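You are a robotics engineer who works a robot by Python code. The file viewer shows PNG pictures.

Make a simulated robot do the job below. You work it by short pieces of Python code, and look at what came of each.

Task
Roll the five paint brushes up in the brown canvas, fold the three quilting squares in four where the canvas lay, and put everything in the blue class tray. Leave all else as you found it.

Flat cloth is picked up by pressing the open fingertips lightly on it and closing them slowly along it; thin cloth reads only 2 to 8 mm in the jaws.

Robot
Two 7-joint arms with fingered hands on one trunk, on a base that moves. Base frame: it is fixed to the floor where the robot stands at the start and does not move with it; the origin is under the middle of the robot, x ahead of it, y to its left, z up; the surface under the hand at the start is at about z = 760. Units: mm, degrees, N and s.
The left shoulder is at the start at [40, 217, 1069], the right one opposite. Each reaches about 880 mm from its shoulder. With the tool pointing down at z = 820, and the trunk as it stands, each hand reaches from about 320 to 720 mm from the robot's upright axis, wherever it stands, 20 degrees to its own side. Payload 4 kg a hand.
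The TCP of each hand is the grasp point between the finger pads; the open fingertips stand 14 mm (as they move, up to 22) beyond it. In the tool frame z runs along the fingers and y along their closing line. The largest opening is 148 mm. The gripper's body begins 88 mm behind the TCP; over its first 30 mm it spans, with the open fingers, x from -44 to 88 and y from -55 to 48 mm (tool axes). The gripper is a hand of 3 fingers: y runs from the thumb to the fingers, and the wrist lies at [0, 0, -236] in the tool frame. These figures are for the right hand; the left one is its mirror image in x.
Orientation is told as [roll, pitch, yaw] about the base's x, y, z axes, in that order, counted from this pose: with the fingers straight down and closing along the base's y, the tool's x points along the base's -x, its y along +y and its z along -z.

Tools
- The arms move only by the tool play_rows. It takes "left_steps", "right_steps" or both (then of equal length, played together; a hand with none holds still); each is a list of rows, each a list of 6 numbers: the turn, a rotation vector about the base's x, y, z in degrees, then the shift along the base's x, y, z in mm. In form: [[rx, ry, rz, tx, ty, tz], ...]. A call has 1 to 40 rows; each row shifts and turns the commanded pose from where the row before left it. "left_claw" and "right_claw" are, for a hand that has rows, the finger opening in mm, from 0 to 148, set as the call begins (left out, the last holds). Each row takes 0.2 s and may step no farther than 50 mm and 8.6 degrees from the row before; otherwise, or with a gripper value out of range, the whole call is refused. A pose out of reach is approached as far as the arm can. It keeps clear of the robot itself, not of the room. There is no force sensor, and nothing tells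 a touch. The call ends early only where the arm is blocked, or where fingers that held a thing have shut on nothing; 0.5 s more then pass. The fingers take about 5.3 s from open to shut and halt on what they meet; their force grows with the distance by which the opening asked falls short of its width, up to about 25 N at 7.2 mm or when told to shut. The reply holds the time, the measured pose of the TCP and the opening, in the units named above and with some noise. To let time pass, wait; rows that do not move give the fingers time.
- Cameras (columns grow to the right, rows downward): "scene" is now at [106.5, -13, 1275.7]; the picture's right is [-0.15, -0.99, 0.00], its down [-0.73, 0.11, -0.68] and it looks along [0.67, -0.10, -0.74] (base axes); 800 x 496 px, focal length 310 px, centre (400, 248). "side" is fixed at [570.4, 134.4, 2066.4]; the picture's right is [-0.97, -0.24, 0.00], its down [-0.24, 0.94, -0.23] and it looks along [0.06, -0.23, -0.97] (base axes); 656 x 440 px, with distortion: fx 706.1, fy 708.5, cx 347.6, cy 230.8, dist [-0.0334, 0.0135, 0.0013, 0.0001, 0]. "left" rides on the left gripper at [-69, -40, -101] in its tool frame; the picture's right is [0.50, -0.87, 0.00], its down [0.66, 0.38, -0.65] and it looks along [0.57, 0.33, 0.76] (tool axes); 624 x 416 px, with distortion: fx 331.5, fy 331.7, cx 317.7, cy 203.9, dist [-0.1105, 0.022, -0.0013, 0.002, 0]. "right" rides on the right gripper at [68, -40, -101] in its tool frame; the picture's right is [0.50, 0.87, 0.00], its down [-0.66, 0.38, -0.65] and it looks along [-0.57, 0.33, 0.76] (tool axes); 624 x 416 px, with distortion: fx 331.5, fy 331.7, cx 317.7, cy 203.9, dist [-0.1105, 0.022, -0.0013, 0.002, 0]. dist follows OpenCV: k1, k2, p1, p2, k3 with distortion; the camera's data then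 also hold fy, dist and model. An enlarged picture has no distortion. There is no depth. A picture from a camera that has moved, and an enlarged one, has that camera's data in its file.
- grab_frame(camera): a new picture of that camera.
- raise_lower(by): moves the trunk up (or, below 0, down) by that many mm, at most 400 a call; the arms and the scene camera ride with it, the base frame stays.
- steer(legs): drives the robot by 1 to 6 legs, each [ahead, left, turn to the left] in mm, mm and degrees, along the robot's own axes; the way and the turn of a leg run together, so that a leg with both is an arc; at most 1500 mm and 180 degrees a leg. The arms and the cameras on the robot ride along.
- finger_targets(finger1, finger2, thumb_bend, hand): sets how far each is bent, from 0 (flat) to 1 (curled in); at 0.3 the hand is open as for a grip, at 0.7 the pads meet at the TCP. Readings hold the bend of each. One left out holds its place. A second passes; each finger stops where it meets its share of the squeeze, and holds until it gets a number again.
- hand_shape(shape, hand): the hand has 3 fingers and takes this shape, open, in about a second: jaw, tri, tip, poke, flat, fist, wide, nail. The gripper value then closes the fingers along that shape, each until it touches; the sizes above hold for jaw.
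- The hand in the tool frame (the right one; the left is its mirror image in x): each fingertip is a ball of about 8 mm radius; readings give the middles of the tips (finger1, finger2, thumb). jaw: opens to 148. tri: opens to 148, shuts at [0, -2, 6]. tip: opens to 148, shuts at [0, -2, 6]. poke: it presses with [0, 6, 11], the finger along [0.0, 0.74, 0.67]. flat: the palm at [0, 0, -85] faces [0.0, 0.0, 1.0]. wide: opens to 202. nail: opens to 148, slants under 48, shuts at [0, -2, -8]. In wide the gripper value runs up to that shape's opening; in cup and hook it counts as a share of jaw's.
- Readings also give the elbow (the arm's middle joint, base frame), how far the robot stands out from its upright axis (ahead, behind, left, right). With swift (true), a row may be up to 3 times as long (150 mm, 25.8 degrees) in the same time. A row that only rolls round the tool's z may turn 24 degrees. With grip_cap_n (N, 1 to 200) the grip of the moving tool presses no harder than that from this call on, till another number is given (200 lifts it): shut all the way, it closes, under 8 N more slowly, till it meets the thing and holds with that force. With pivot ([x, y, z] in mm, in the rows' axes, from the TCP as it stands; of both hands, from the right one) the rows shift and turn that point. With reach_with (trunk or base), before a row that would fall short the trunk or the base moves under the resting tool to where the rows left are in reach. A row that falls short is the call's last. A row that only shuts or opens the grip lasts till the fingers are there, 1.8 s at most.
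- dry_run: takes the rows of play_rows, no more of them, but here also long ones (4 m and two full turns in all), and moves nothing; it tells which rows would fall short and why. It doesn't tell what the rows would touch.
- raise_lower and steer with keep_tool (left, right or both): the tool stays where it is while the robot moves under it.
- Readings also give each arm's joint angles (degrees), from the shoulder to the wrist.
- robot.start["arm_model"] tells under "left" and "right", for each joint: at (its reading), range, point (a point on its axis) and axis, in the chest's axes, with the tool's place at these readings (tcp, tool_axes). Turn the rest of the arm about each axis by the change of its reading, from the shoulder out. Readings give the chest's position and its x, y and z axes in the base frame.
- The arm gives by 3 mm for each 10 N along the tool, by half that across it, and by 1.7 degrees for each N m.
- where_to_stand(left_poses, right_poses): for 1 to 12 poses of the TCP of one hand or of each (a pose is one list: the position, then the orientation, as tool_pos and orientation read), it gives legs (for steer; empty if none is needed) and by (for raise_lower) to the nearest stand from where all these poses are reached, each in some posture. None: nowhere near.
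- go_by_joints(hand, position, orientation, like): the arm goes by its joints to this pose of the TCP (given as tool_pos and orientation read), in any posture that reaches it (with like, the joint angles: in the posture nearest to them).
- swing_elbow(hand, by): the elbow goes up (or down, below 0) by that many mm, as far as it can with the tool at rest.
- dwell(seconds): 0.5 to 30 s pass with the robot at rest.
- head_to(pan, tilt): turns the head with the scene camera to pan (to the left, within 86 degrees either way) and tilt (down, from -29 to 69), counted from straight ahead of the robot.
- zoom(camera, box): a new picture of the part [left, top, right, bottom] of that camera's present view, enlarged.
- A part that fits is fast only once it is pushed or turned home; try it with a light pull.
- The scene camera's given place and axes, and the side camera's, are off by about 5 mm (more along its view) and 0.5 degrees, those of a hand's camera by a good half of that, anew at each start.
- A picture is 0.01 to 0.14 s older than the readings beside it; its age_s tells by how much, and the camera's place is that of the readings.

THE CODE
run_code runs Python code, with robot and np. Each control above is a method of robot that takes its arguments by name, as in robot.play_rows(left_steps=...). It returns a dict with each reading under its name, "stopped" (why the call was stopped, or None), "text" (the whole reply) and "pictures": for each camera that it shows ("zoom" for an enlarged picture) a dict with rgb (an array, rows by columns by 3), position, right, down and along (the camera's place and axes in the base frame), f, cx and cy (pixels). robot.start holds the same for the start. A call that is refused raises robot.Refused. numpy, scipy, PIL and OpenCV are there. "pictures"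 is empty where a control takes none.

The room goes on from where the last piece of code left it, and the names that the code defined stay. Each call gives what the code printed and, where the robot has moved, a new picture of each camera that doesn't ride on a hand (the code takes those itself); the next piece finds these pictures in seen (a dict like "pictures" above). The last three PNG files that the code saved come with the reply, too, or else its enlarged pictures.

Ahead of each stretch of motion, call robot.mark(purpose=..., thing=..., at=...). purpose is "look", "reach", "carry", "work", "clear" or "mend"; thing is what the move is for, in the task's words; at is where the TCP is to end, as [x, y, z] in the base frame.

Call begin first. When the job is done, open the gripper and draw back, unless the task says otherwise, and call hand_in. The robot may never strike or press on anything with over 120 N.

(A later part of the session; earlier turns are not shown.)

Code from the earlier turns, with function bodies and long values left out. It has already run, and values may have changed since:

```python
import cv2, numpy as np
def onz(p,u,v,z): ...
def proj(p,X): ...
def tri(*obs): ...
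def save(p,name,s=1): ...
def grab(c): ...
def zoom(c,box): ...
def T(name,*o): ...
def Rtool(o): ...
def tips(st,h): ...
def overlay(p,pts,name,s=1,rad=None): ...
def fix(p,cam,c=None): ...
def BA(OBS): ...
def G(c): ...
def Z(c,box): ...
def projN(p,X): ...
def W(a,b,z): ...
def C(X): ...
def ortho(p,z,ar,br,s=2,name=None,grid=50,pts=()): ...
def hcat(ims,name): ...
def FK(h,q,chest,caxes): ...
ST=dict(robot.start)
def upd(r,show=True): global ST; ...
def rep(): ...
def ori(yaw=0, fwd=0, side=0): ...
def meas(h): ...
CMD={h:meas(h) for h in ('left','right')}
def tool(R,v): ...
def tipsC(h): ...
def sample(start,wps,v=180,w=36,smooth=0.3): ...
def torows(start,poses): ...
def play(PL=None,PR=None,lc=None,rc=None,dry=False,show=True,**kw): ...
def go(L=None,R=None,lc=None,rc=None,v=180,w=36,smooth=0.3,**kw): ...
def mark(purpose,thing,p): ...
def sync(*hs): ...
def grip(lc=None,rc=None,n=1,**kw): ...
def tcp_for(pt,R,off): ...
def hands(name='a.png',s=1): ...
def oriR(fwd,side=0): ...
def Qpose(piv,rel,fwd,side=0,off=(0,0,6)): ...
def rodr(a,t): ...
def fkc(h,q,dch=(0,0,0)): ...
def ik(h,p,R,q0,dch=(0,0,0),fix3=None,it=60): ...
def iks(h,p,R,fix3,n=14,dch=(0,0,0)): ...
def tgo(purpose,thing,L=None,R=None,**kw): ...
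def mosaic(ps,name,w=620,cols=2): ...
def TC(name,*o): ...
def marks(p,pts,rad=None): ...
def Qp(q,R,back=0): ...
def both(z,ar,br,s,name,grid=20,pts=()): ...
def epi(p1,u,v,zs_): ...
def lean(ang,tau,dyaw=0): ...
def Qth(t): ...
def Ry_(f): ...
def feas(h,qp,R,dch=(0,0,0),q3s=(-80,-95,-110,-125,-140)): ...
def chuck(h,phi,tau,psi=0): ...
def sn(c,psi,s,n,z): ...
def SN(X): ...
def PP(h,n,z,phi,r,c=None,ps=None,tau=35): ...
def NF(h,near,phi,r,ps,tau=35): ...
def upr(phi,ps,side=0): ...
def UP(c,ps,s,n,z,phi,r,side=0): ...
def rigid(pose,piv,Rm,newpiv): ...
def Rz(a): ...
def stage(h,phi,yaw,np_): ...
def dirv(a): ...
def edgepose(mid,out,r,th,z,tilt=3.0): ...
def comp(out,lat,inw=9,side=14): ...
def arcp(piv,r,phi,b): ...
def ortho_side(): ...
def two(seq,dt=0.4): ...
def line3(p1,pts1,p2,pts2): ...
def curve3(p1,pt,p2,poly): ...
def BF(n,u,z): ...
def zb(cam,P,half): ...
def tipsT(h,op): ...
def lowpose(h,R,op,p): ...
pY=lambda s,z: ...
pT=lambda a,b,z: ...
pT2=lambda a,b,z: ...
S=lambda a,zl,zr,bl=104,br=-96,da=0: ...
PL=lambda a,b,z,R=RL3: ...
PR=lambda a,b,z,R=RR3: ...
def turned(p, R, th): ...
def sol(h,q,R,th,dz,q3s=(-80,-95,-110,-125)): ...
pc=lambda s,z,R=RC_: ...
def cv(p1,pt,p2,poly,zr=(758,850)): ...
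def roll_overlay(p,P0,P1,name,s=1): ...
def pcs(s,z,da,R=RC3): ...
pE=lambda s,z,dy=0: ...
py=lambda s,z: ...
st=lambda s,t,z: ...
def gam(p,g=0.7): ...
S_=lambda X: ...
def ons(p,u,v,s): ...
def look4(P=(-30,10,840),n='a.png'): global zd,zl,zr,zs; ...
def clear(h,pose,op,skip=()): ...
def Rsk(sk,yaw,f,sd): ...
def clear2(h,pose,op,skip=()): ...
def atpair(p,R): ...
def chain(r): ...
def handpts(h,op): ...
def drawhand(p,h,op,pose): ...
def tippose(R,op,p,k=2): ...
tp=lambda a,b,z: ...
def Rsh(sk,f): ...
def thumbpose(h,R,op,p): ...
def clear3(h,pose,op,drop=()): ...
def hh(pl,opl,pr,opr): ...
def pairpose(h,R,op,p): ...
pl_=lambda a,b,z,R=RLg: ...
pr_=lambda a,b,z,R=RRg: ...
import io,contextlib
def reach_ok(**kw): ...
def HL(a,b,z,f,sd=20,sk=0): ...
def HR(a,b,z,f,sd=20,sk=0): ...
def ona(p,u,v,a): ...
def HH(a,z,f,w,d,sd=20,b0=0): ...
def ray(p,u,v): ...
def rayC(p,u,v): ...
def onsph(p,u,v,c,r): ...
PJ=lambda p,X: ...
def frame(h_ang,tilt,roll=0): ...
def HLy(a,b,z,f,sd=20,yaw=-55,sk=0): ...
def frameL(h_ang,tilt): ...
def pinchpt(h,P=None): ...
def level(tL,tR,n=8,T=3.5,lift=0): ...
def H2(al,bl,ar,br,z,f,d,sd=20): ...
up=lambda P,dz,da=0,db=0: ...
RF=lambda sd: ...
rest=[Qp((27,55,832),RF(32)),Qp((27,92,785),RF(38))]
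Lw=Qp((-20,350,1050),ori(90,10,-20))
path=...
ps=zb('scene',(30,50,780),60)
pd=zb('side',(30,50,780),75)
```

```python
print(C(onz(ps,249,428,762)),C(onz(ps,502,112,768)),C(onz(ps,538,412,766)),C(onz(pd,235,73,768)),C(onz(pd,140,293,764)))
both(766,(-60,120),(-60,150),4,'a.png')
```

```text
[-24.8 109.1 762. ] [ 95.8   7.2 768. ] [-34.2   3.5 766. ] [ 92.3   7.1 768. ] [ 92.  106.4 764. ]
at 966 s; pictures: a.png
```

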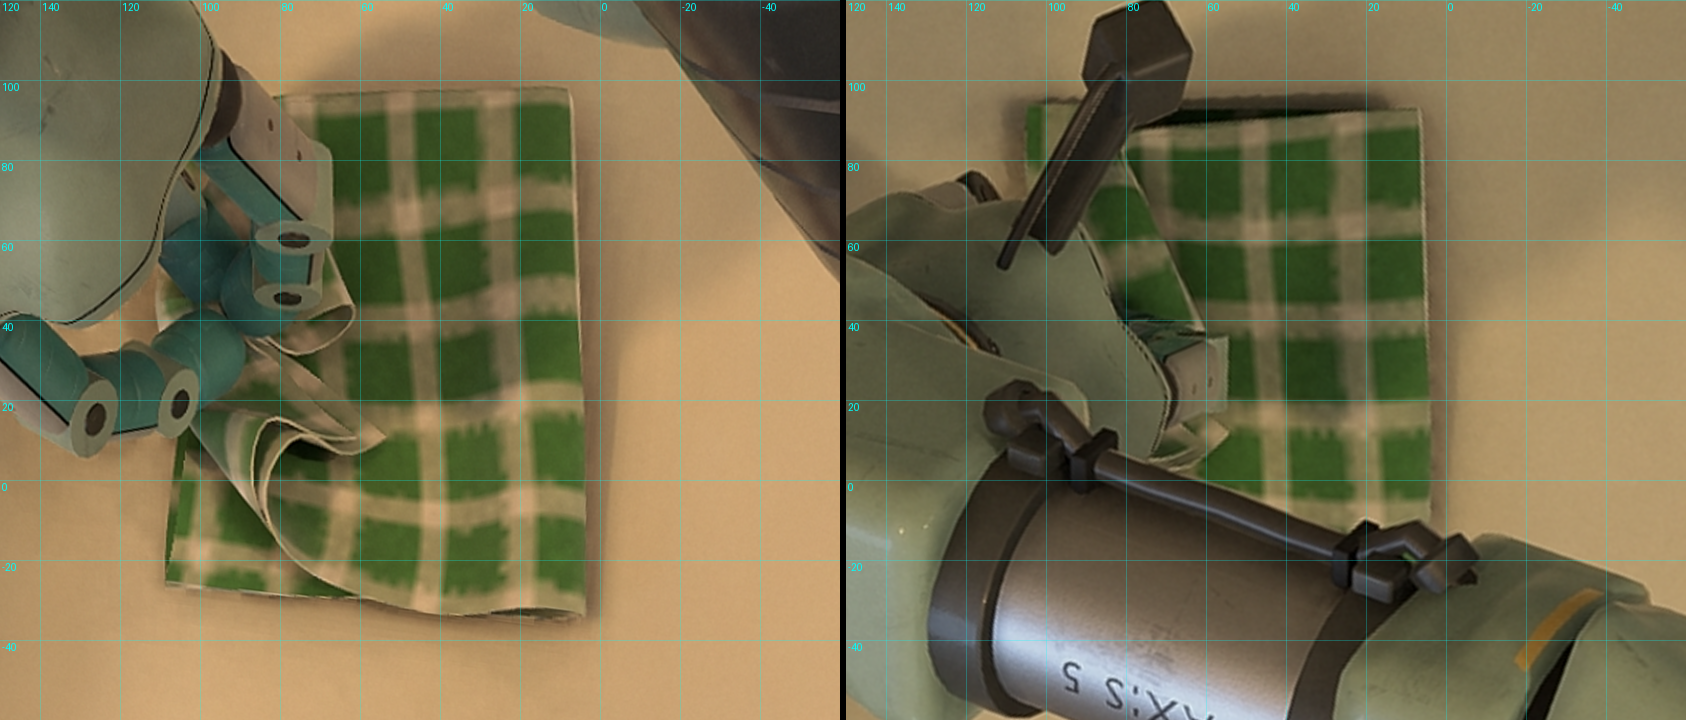

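```python
Rr=lambda s: ori(120,10,-s)
path=[Qp((30,60,815),Rr(22))+(70,),Qp((29,22,826),Rr(24))+(70,),Qp((29,42,810),Rr(25))+(60,),Qp((29,59,788),Rr(25))+(60,)]
tgo('work','green quilting square',R=path,grip_cap_n=8,smooth=0.3)
both(766,(-60,120),(-60,150),4,'a.png'); hands('b.png')
```

```text
right [ 30.2  60.4 792.5] err [ 2.2 -1.2 -0.9] [ 0.1  0.1 -0.1] grip 0.0 tipz [788.4 782.3 787.2] q [  71  -21 -123   42 -130   96   17] elb [-131.  -54. 1144.]
at 969 s; pictures: scene, side, a.png, b.png
```

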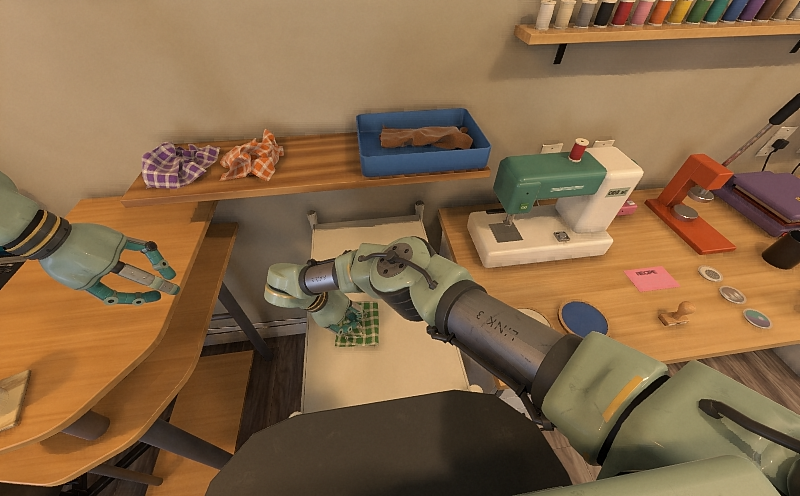

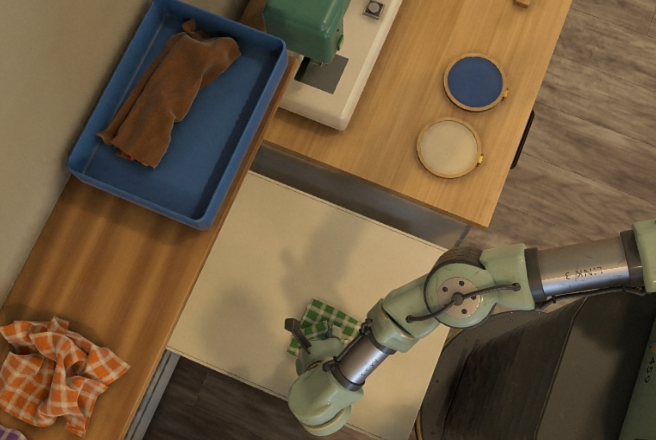

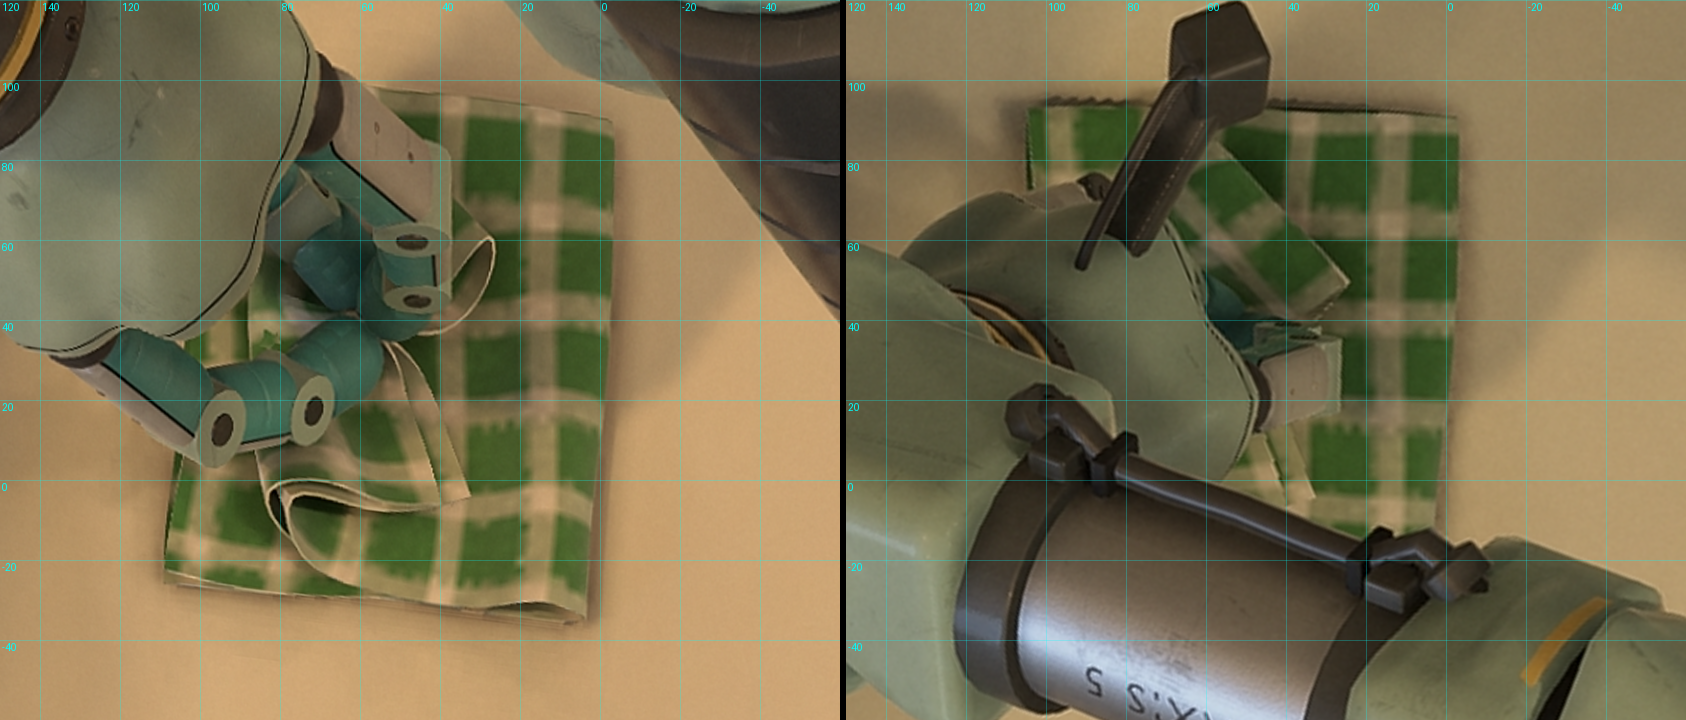

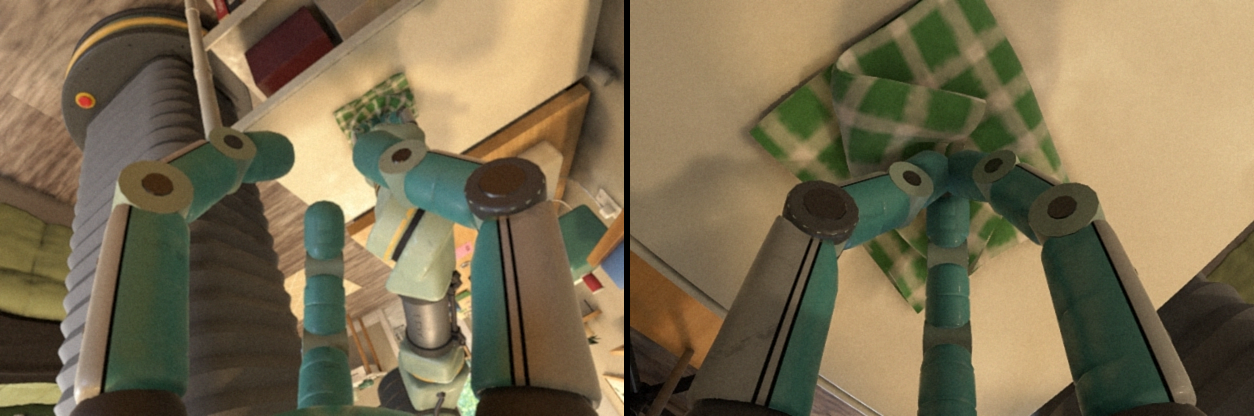

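```python
path=[Qp((29,30,826),Rr(22))+(90,),Qp((28,-20,846),Rr(16))+(90,),Qp((28,-52,838),Rr(14))+(80,),Qp((28,-15,846),Rr(22))+(70,),Qp((28,18,837),Rr(28))+(70,),Qp((29,43,816),Rr(28))+(70,),Qp((29,58,793),Rr(27))+(60,)]
tgo('mend','green quilting square',R=path,grip_cap_n=8,smooth=0.3)
both(766,(-60,120),(-60,150),4,'a.png'); hands('b.png')
```

```text
right [ 30.   60.2 797.5] err [ 2.  -0.5 -0.8] [-0.3  0.1 -0.1] grip 0.0 tipz [793.8 787.2 792.2] q [  69  -23 -122   38 -133  100   14] elb [-139.  -43. 1140.]
at 974 s; pictures: scene, side, a.png, b.png
```

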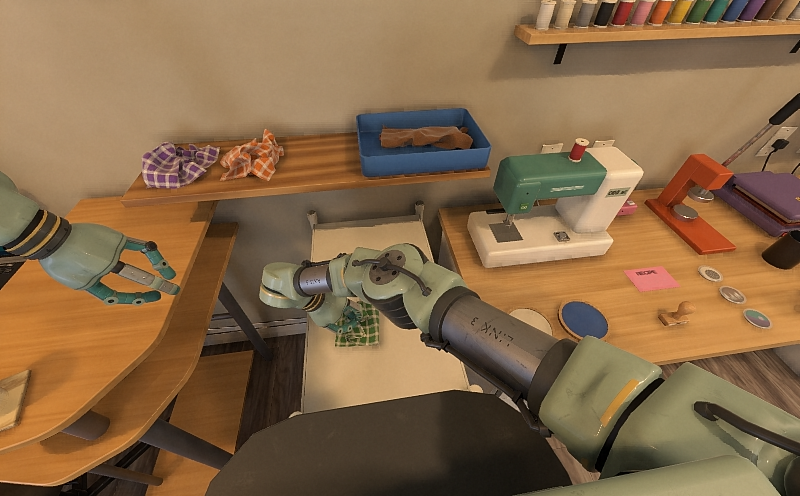

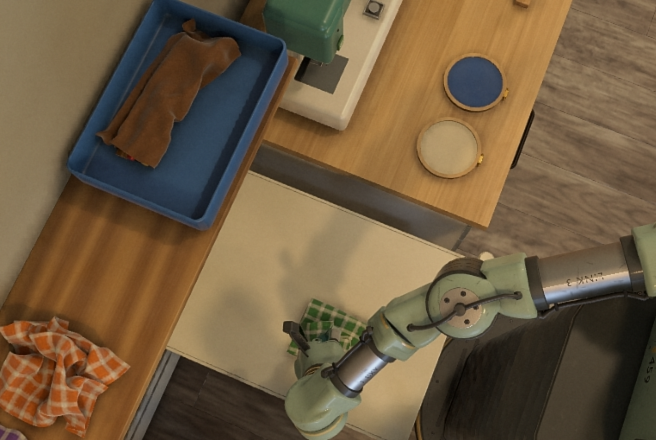

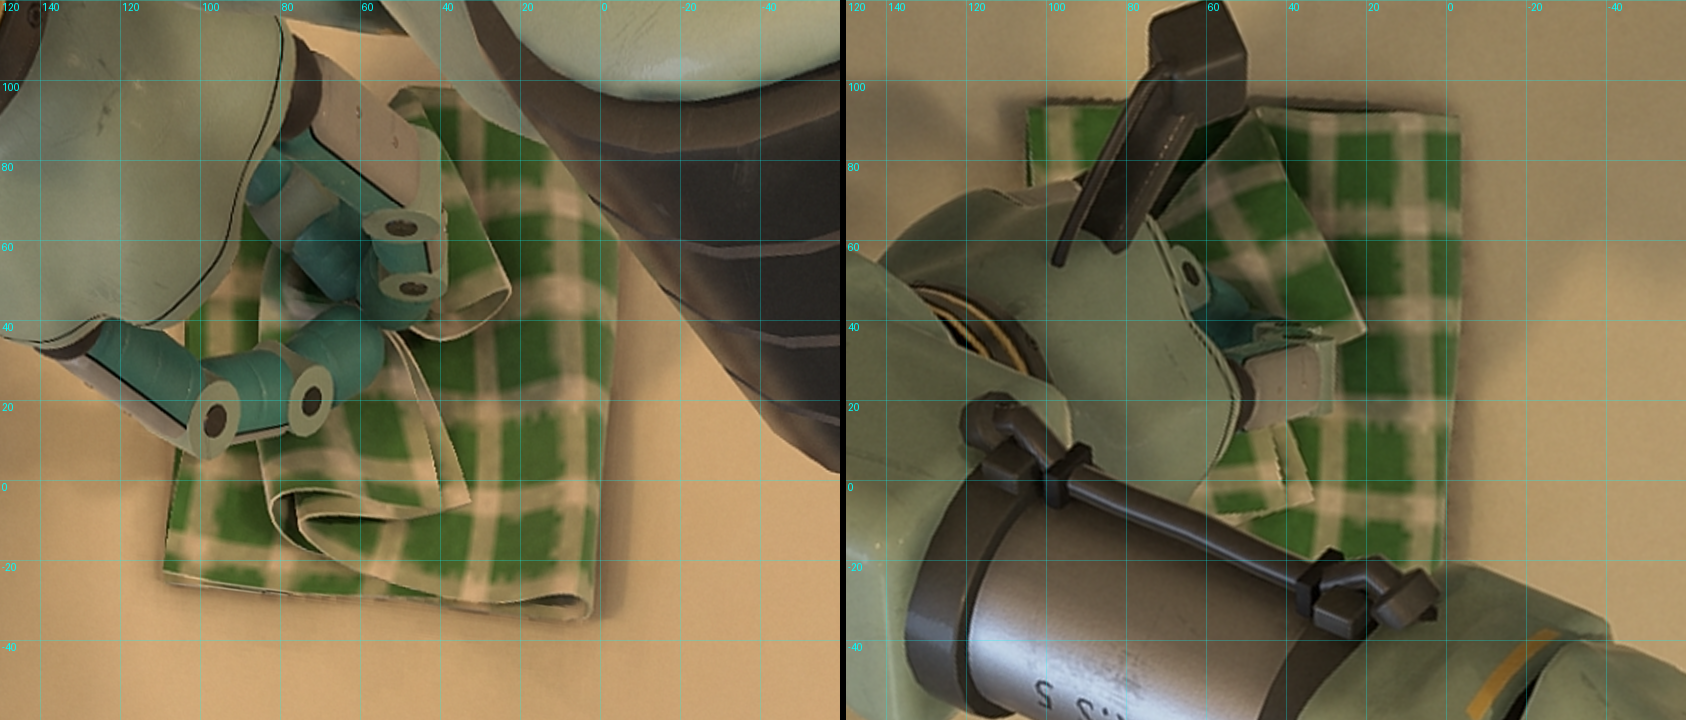

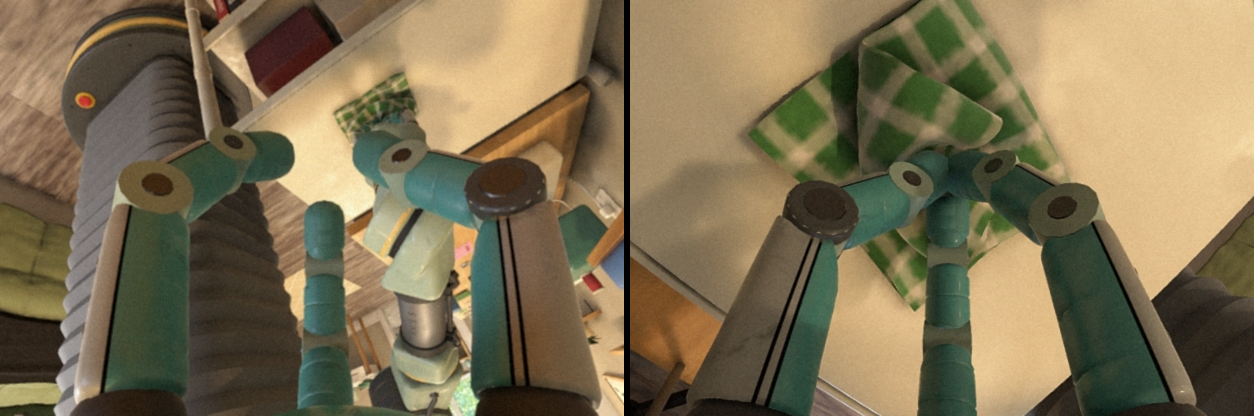

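```python
p1=[Qp((29,72,790),Rr(23))+(50,)]
p2=[Qp((29,80,789),Rr(21))+(30,),Qp((29,110,787),Rr(13))+(70,),Qp((29,150,787),Rr(5))+(80,),Qp((25,160,830),Rr(0))+(90,)]
print(reach_ok(R=p1+p2))
tgo('work','green quilting square',R=p1,grip_cap_n=8,smooth=0.1)
tgo('clear','green quilting square',R=p2,rc=26,smooth=0.2)
both(766,(-60,120),(-60,150),4,'a.png'); hands('b.png')
```

```text
True
right [ 29.8  73.4 795. ] err [ 1.7 -1.  -0.4] [-0.   0.1 -0. ] grip 0.0 tipz [790.6 784.8 789.7] q [  70  -21 -120   41 -133   96   16] elb [-133.  -53. 1142.]
right [ 25.3 159.2 835. ] err [ 1.3 -0.8 -0.9] [-0.   0.2 -0. ] grip 27.0 tipz [829.1 825.8 832.2] q [  73  -14 -106   58 -132   82   27] elb [-108.  -92. 1163.]
at 977 s; pictures: scene, side, a.png, b.png
```

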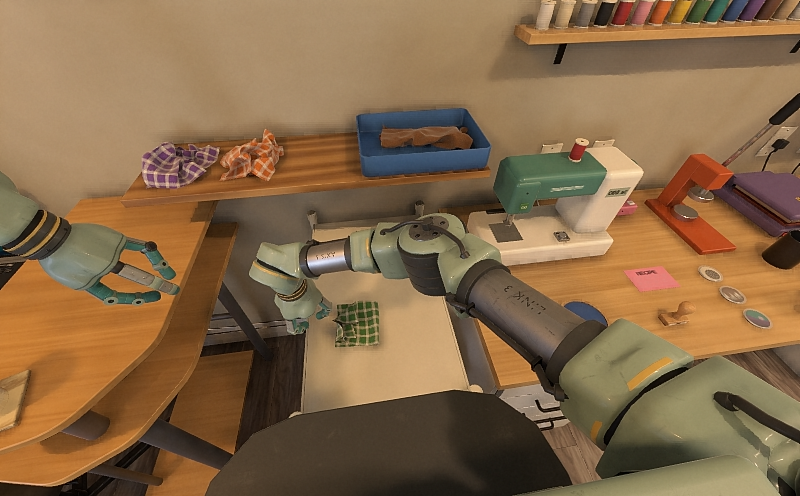

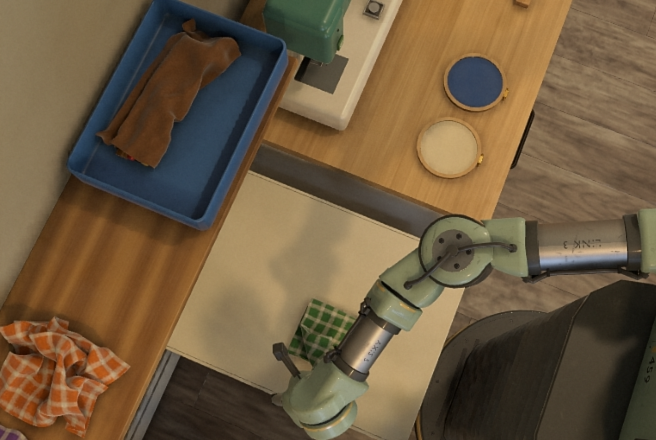

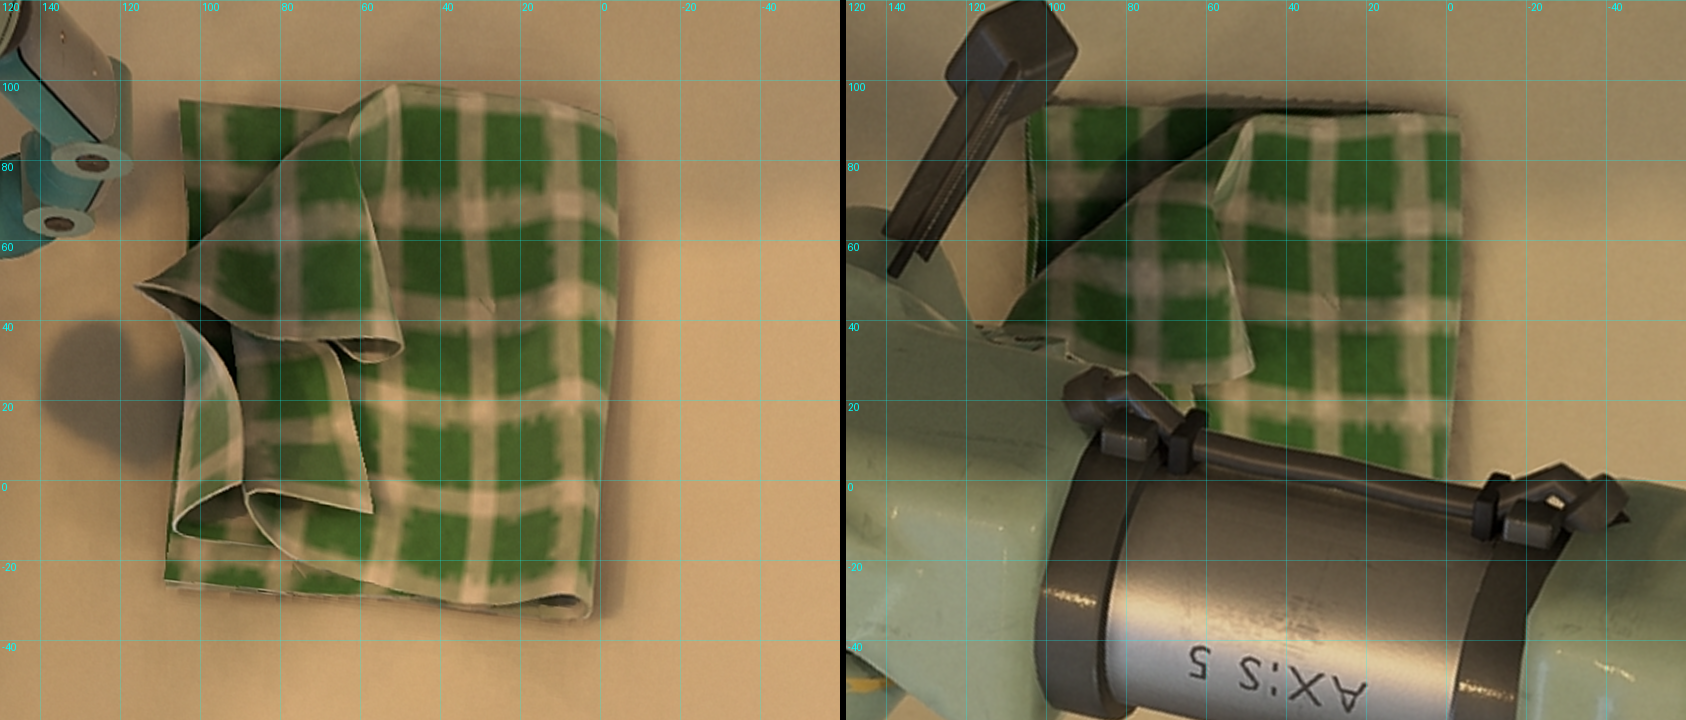

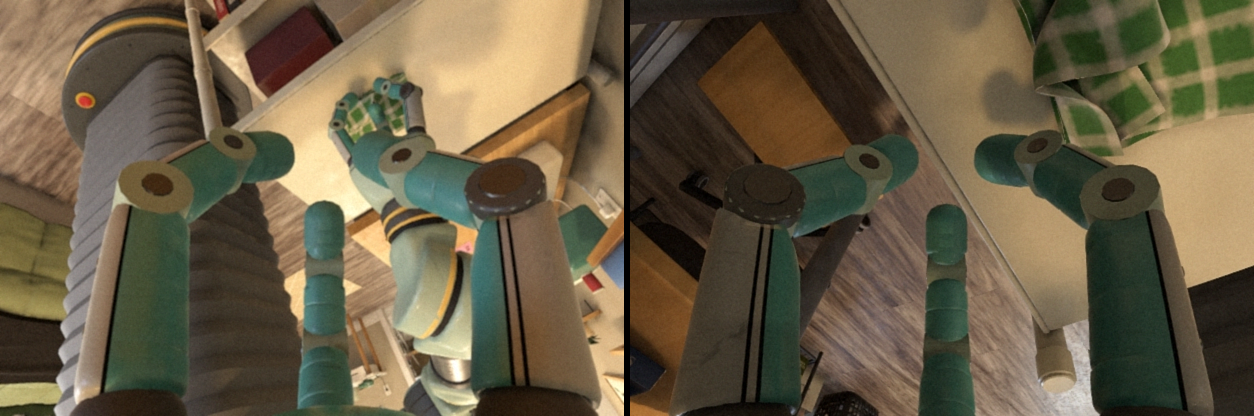

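```python
ps=zb('scene',(30,65,770),36); pd=zb('side',(45,60,770),45); pr=Z('right',[380,0,624,163]); pl=Z('left',[320,55,440,135])
mosaic([ps,pd,pr,pl],'a.png')
```

```text
at 977 s; pictures: a.png
```

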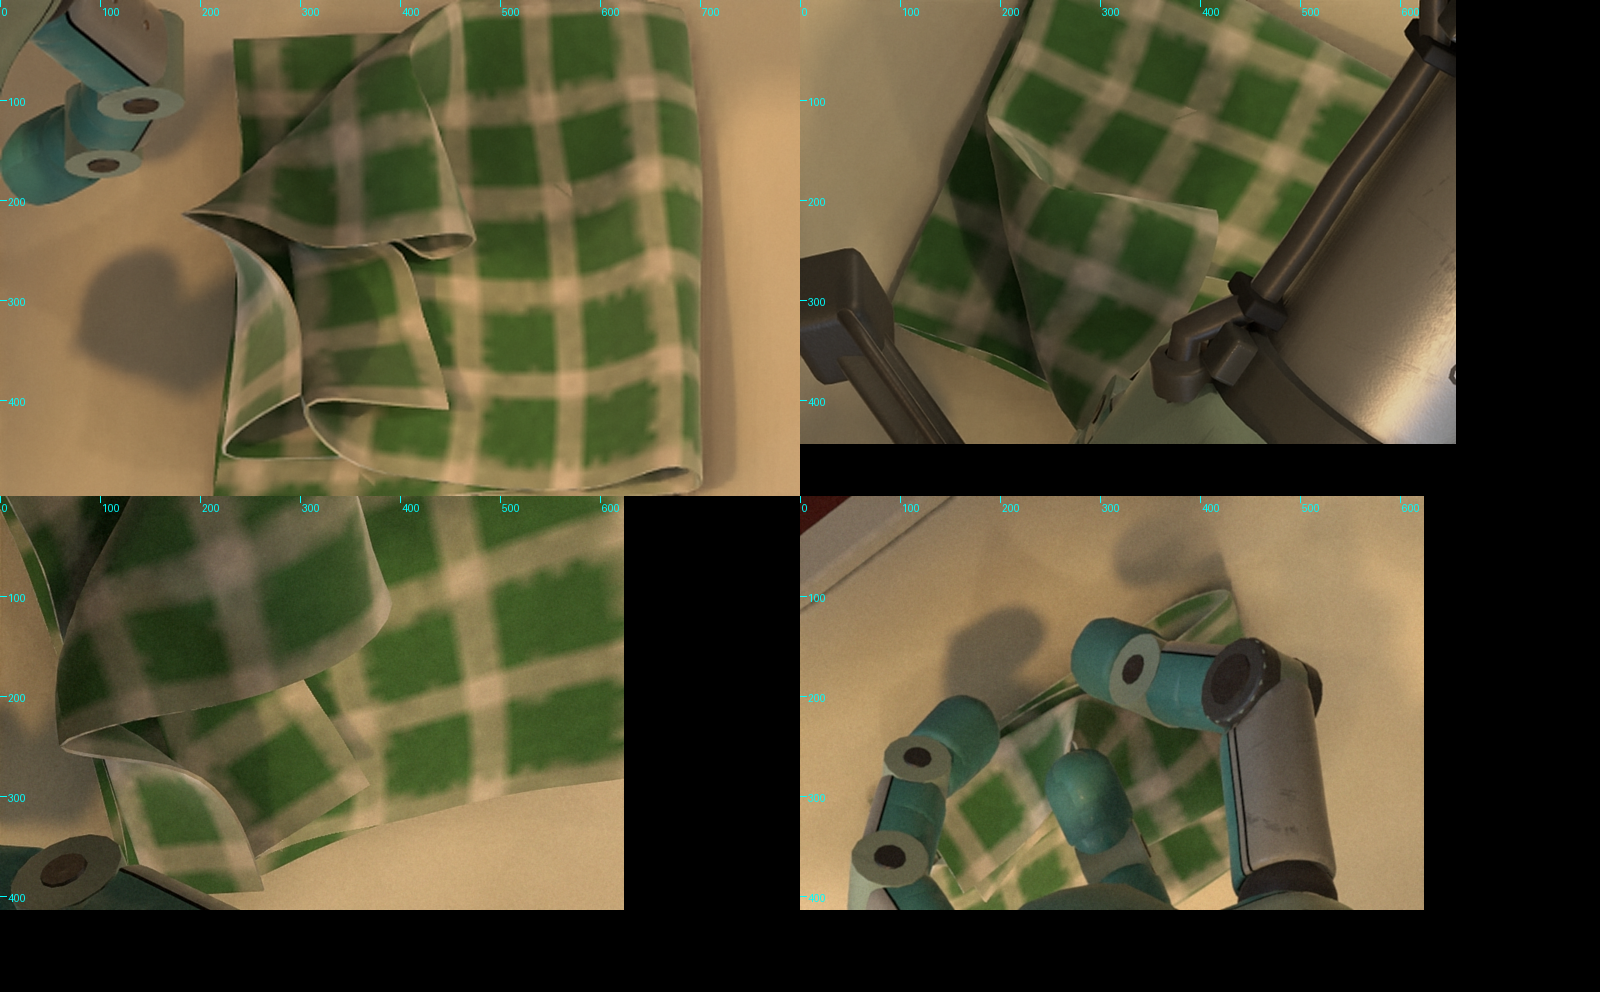

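```python
TC('far ear',(ps,475,240),(pd,418,212),(pr,392,108))
TC('near upper',(ps,448,408),(pr,370,287))
TC('near lower',(ps,301,395),(pr,263,395))
TC('apex',(ps,183,213),(pr,60,250))
TC('far hinge end',(ps,455,5),(pd,188,118))
TC('upper edge under far ear',(ps,395,248),(pr,303,182))
TC('kink far',(ps,410,48),(pd,255,188))
print(C(onz(ps,305,410,778)),C(onz(ps,225,455,768)))
```

```text
far ear [ 25.5  49.4 778.2] [1.3, 1.0, 2.1]
near upper [-11.8  57.5 771.8] [1.3, 1.3]
near lower [-14.9  87.8 791.8] [1.9, 1.9]
apex [ 33.6 114.  790.8] [1.8, 1.8]
far hinge end [ 88.2  50.2 780.4] [0.0, 0.0]
upper edge under far ear [ 21.8  67.8 784.1] [2.4, 2.4]
kink far [ 64.4  60.2 800.3] [0.7, 0.7]
[-10.8  87.  778. ] [-14.1 105.8 768. ]
at 977 s; pictures: none, as the robot has not moved
```

```python
def twopose(h,R,op,p,dirang):
    """the middle of the two tips that lie toward dirang goes to p"""
    T=np.array([tool(R,t) for t in tipsT(h,op)]); k=np.argsort(-(T@dirv(dirang)))[:2]
    return (np.array(p,float)-T[k].mean(0),R)
SW=lambda a,b,z,sd,op=56: twopose('left',ori(120,0,-sd),op,(a,b,z),90)
Rw=Qp((20,-190,900),ori(110,10,15))
Lp=[('wait',1.2),SW(28,120,900,20)+(150,),SW(28,20,830,20)+(130,),SW(28,12,800,20)+(70,),SW(28,22,780,20)+(40,)]
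Rp=[Qp((25,100,860),ori(120,10,0))+(120,),Rw+(170,)]
PLs=sample(CMD['left'],Lp); PRs=sample(CMD['right'],Rp)
print([hh(PLs[min(i,len(PLs)-1)],56,PRs[min(i,len(PRs)-1)],26) for i in range(max(len(PLs),len(PRs)))])
tgo('mend','green quilting square',L=Lp,R=Rp,lc=56,grip_cap_n=8)
print(tipsC('left'))
ps=zb('scene',(30,60,780),55); pd=zb('side',(30,60,780),70); mosaic([ps,pd,G('left'),G('right')],'a.png')
```

```text
[105, 123, 144, 174, 213, 252, 280, 291, 298, 304, 312, 317, 303, 277, 251, 226, 203, 181, 161, 141, 124, 117, 117, 119, 125, 130, 132]
left [ 29.   7. 793.] err [ 1.  -0.1  1.2] [ 0.3 -0.1 -0.1] grip 55.8 tipz [782.3 799.5 780.4] q [  76   14 -117   76  -97   46   76] elb [ -98.  287. 1171.]
right [  21.1 -193.1  905.3] err [ 2.1 -1.5 -0.4] [ 0.2 -0.1 -0.1] grip 27.0 tipz [893.6 900.1 905. ] q [  76   50  -96  107 -124   68   21] elb [-183. -472. 1205.]
[[ -1.5  20.9 782.3]
 [ 29.1 -28.6 799.5]
 [ 60.2  22.6 780.4]]
at 984 s; pictures: scene, side, a.png
```

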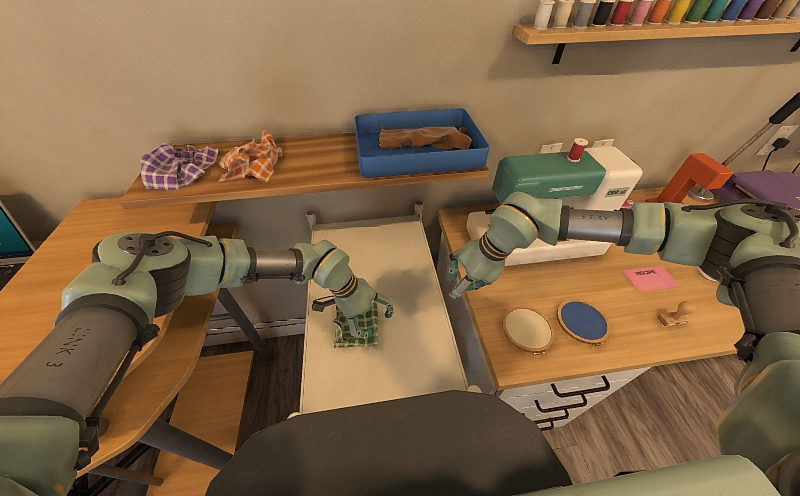

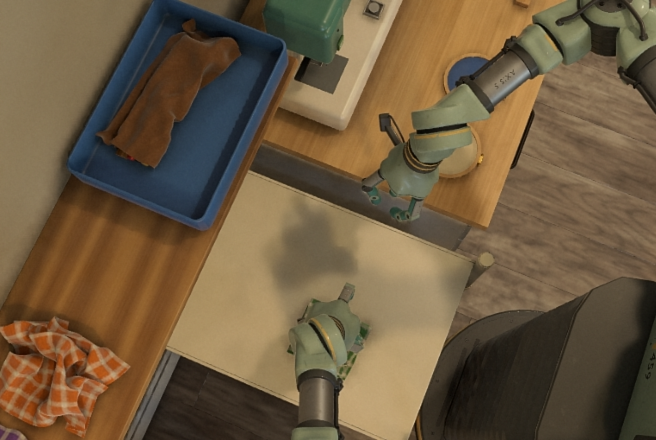

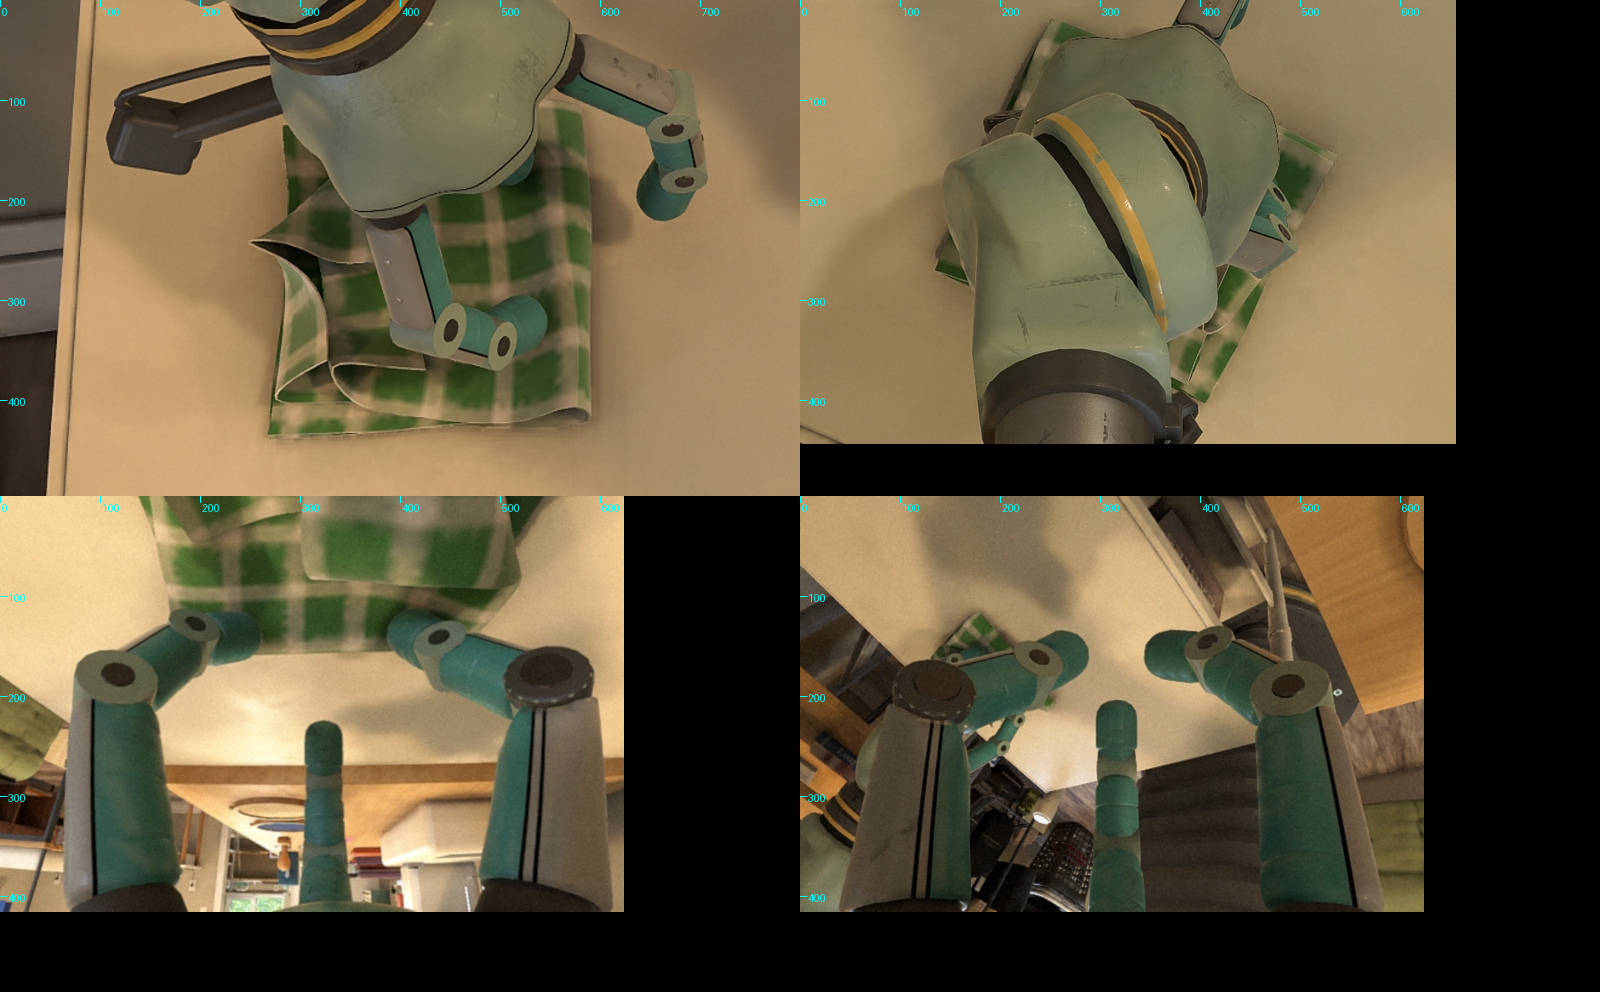

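```python
tgo('mend','green quilting square',L=[SW(28,45,775.5,19)+(40,),SW(28,90,775,15)+(45,)],smooth=0.2)
print(tipsC('left'))
ps=zb('scene',(30,70,780),55); pd=zb('side',(30,60,780),70); mosaic([ps,pd,G('left'),Z('right',[100,90,280,210])],'a.png')
```

```text
left [ 29.1  74.  786.6] err [ 1.1 -0.2  1.1] [ 0.1  0.  -0.2] grip 55.8 tipz [777.1 790.1 775.3] q [  78   20 -120   79  -99   48   74] elb [-104.  322. 1182.]
[[ -1.4  88.8 777.1]
 [ 29.2  37.9 790.1]
 [ 60.3  90.5 775.3]]
at 986 s; pictures: scene, side, a.png
```

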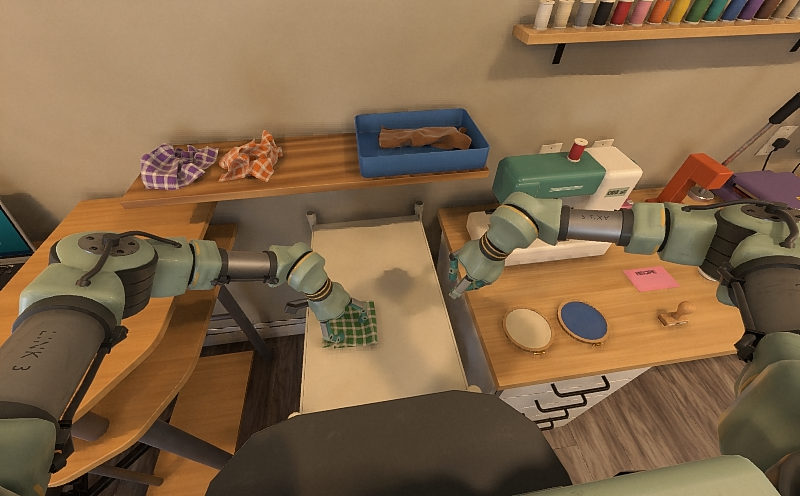

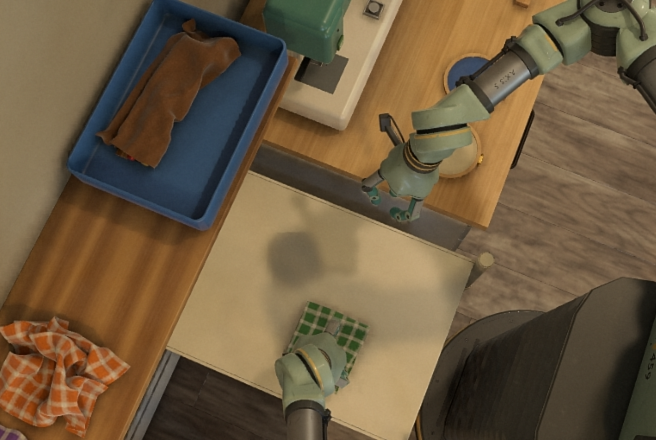

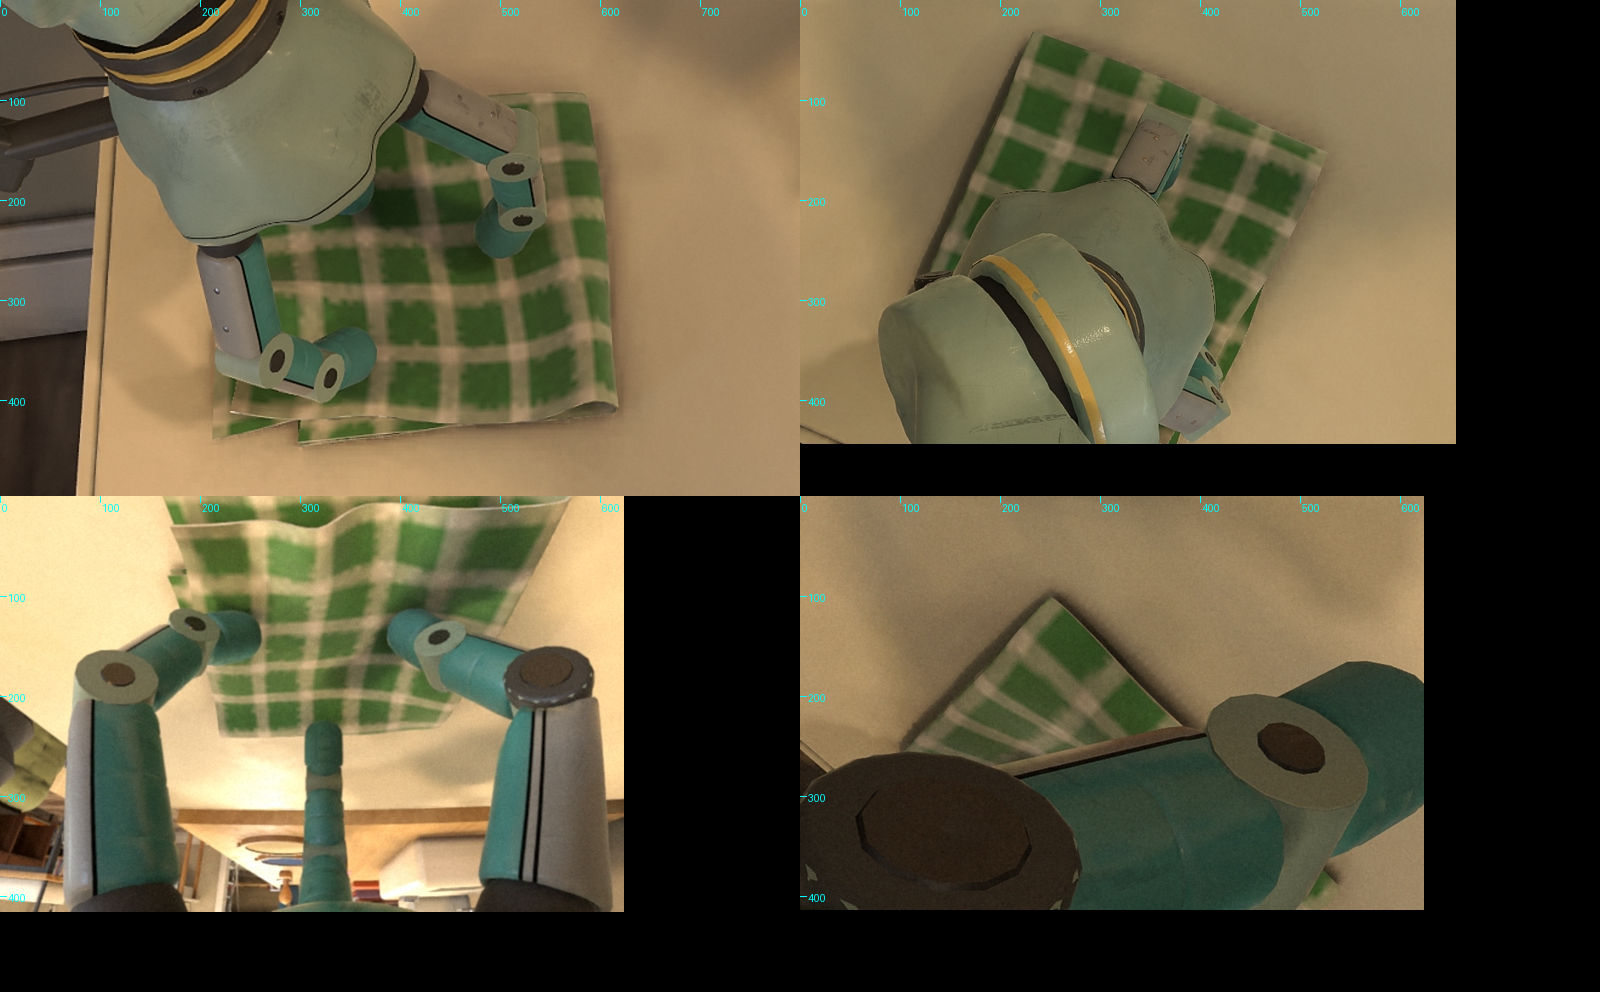

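```python
print(C(onz(ps,298,445,762)),C(onz(ps,213,439,763)),C(onz(ps,230,412,766)),C(onz(ps,617,410,768)),C(onz(ps,586,94,768)))
E=edgepose((30,124),90,28,330,768.6,3)
tgo('mend','green quilting square',L=[SW(28,96,795,12)+(60,),up(E,34)+(60,)],lc=40,w=45,grip_cap_n=200)
both(765,(-60,120),(-30,180),4,'a.png'); hands('b.png')
```

```text
[-26.8 109.3 762. ] [-21.5 137.3 763. ] [-14.1 131.4 766. ] [-31.3   3.  768. ] [ 93.9   4.2 768. ]
left [ 30.9 137.7 810.3] err [0.9 0.1 1. ] [-0.1 -0.2 -0.1] grip 40.0 tipz [806.6 803.7 804.1] q [  86   17 -128   82 -108   62   20] elb [ -91.  309. 1226.]
at 989 s; pictures: scene, side, a.png, b.png
```

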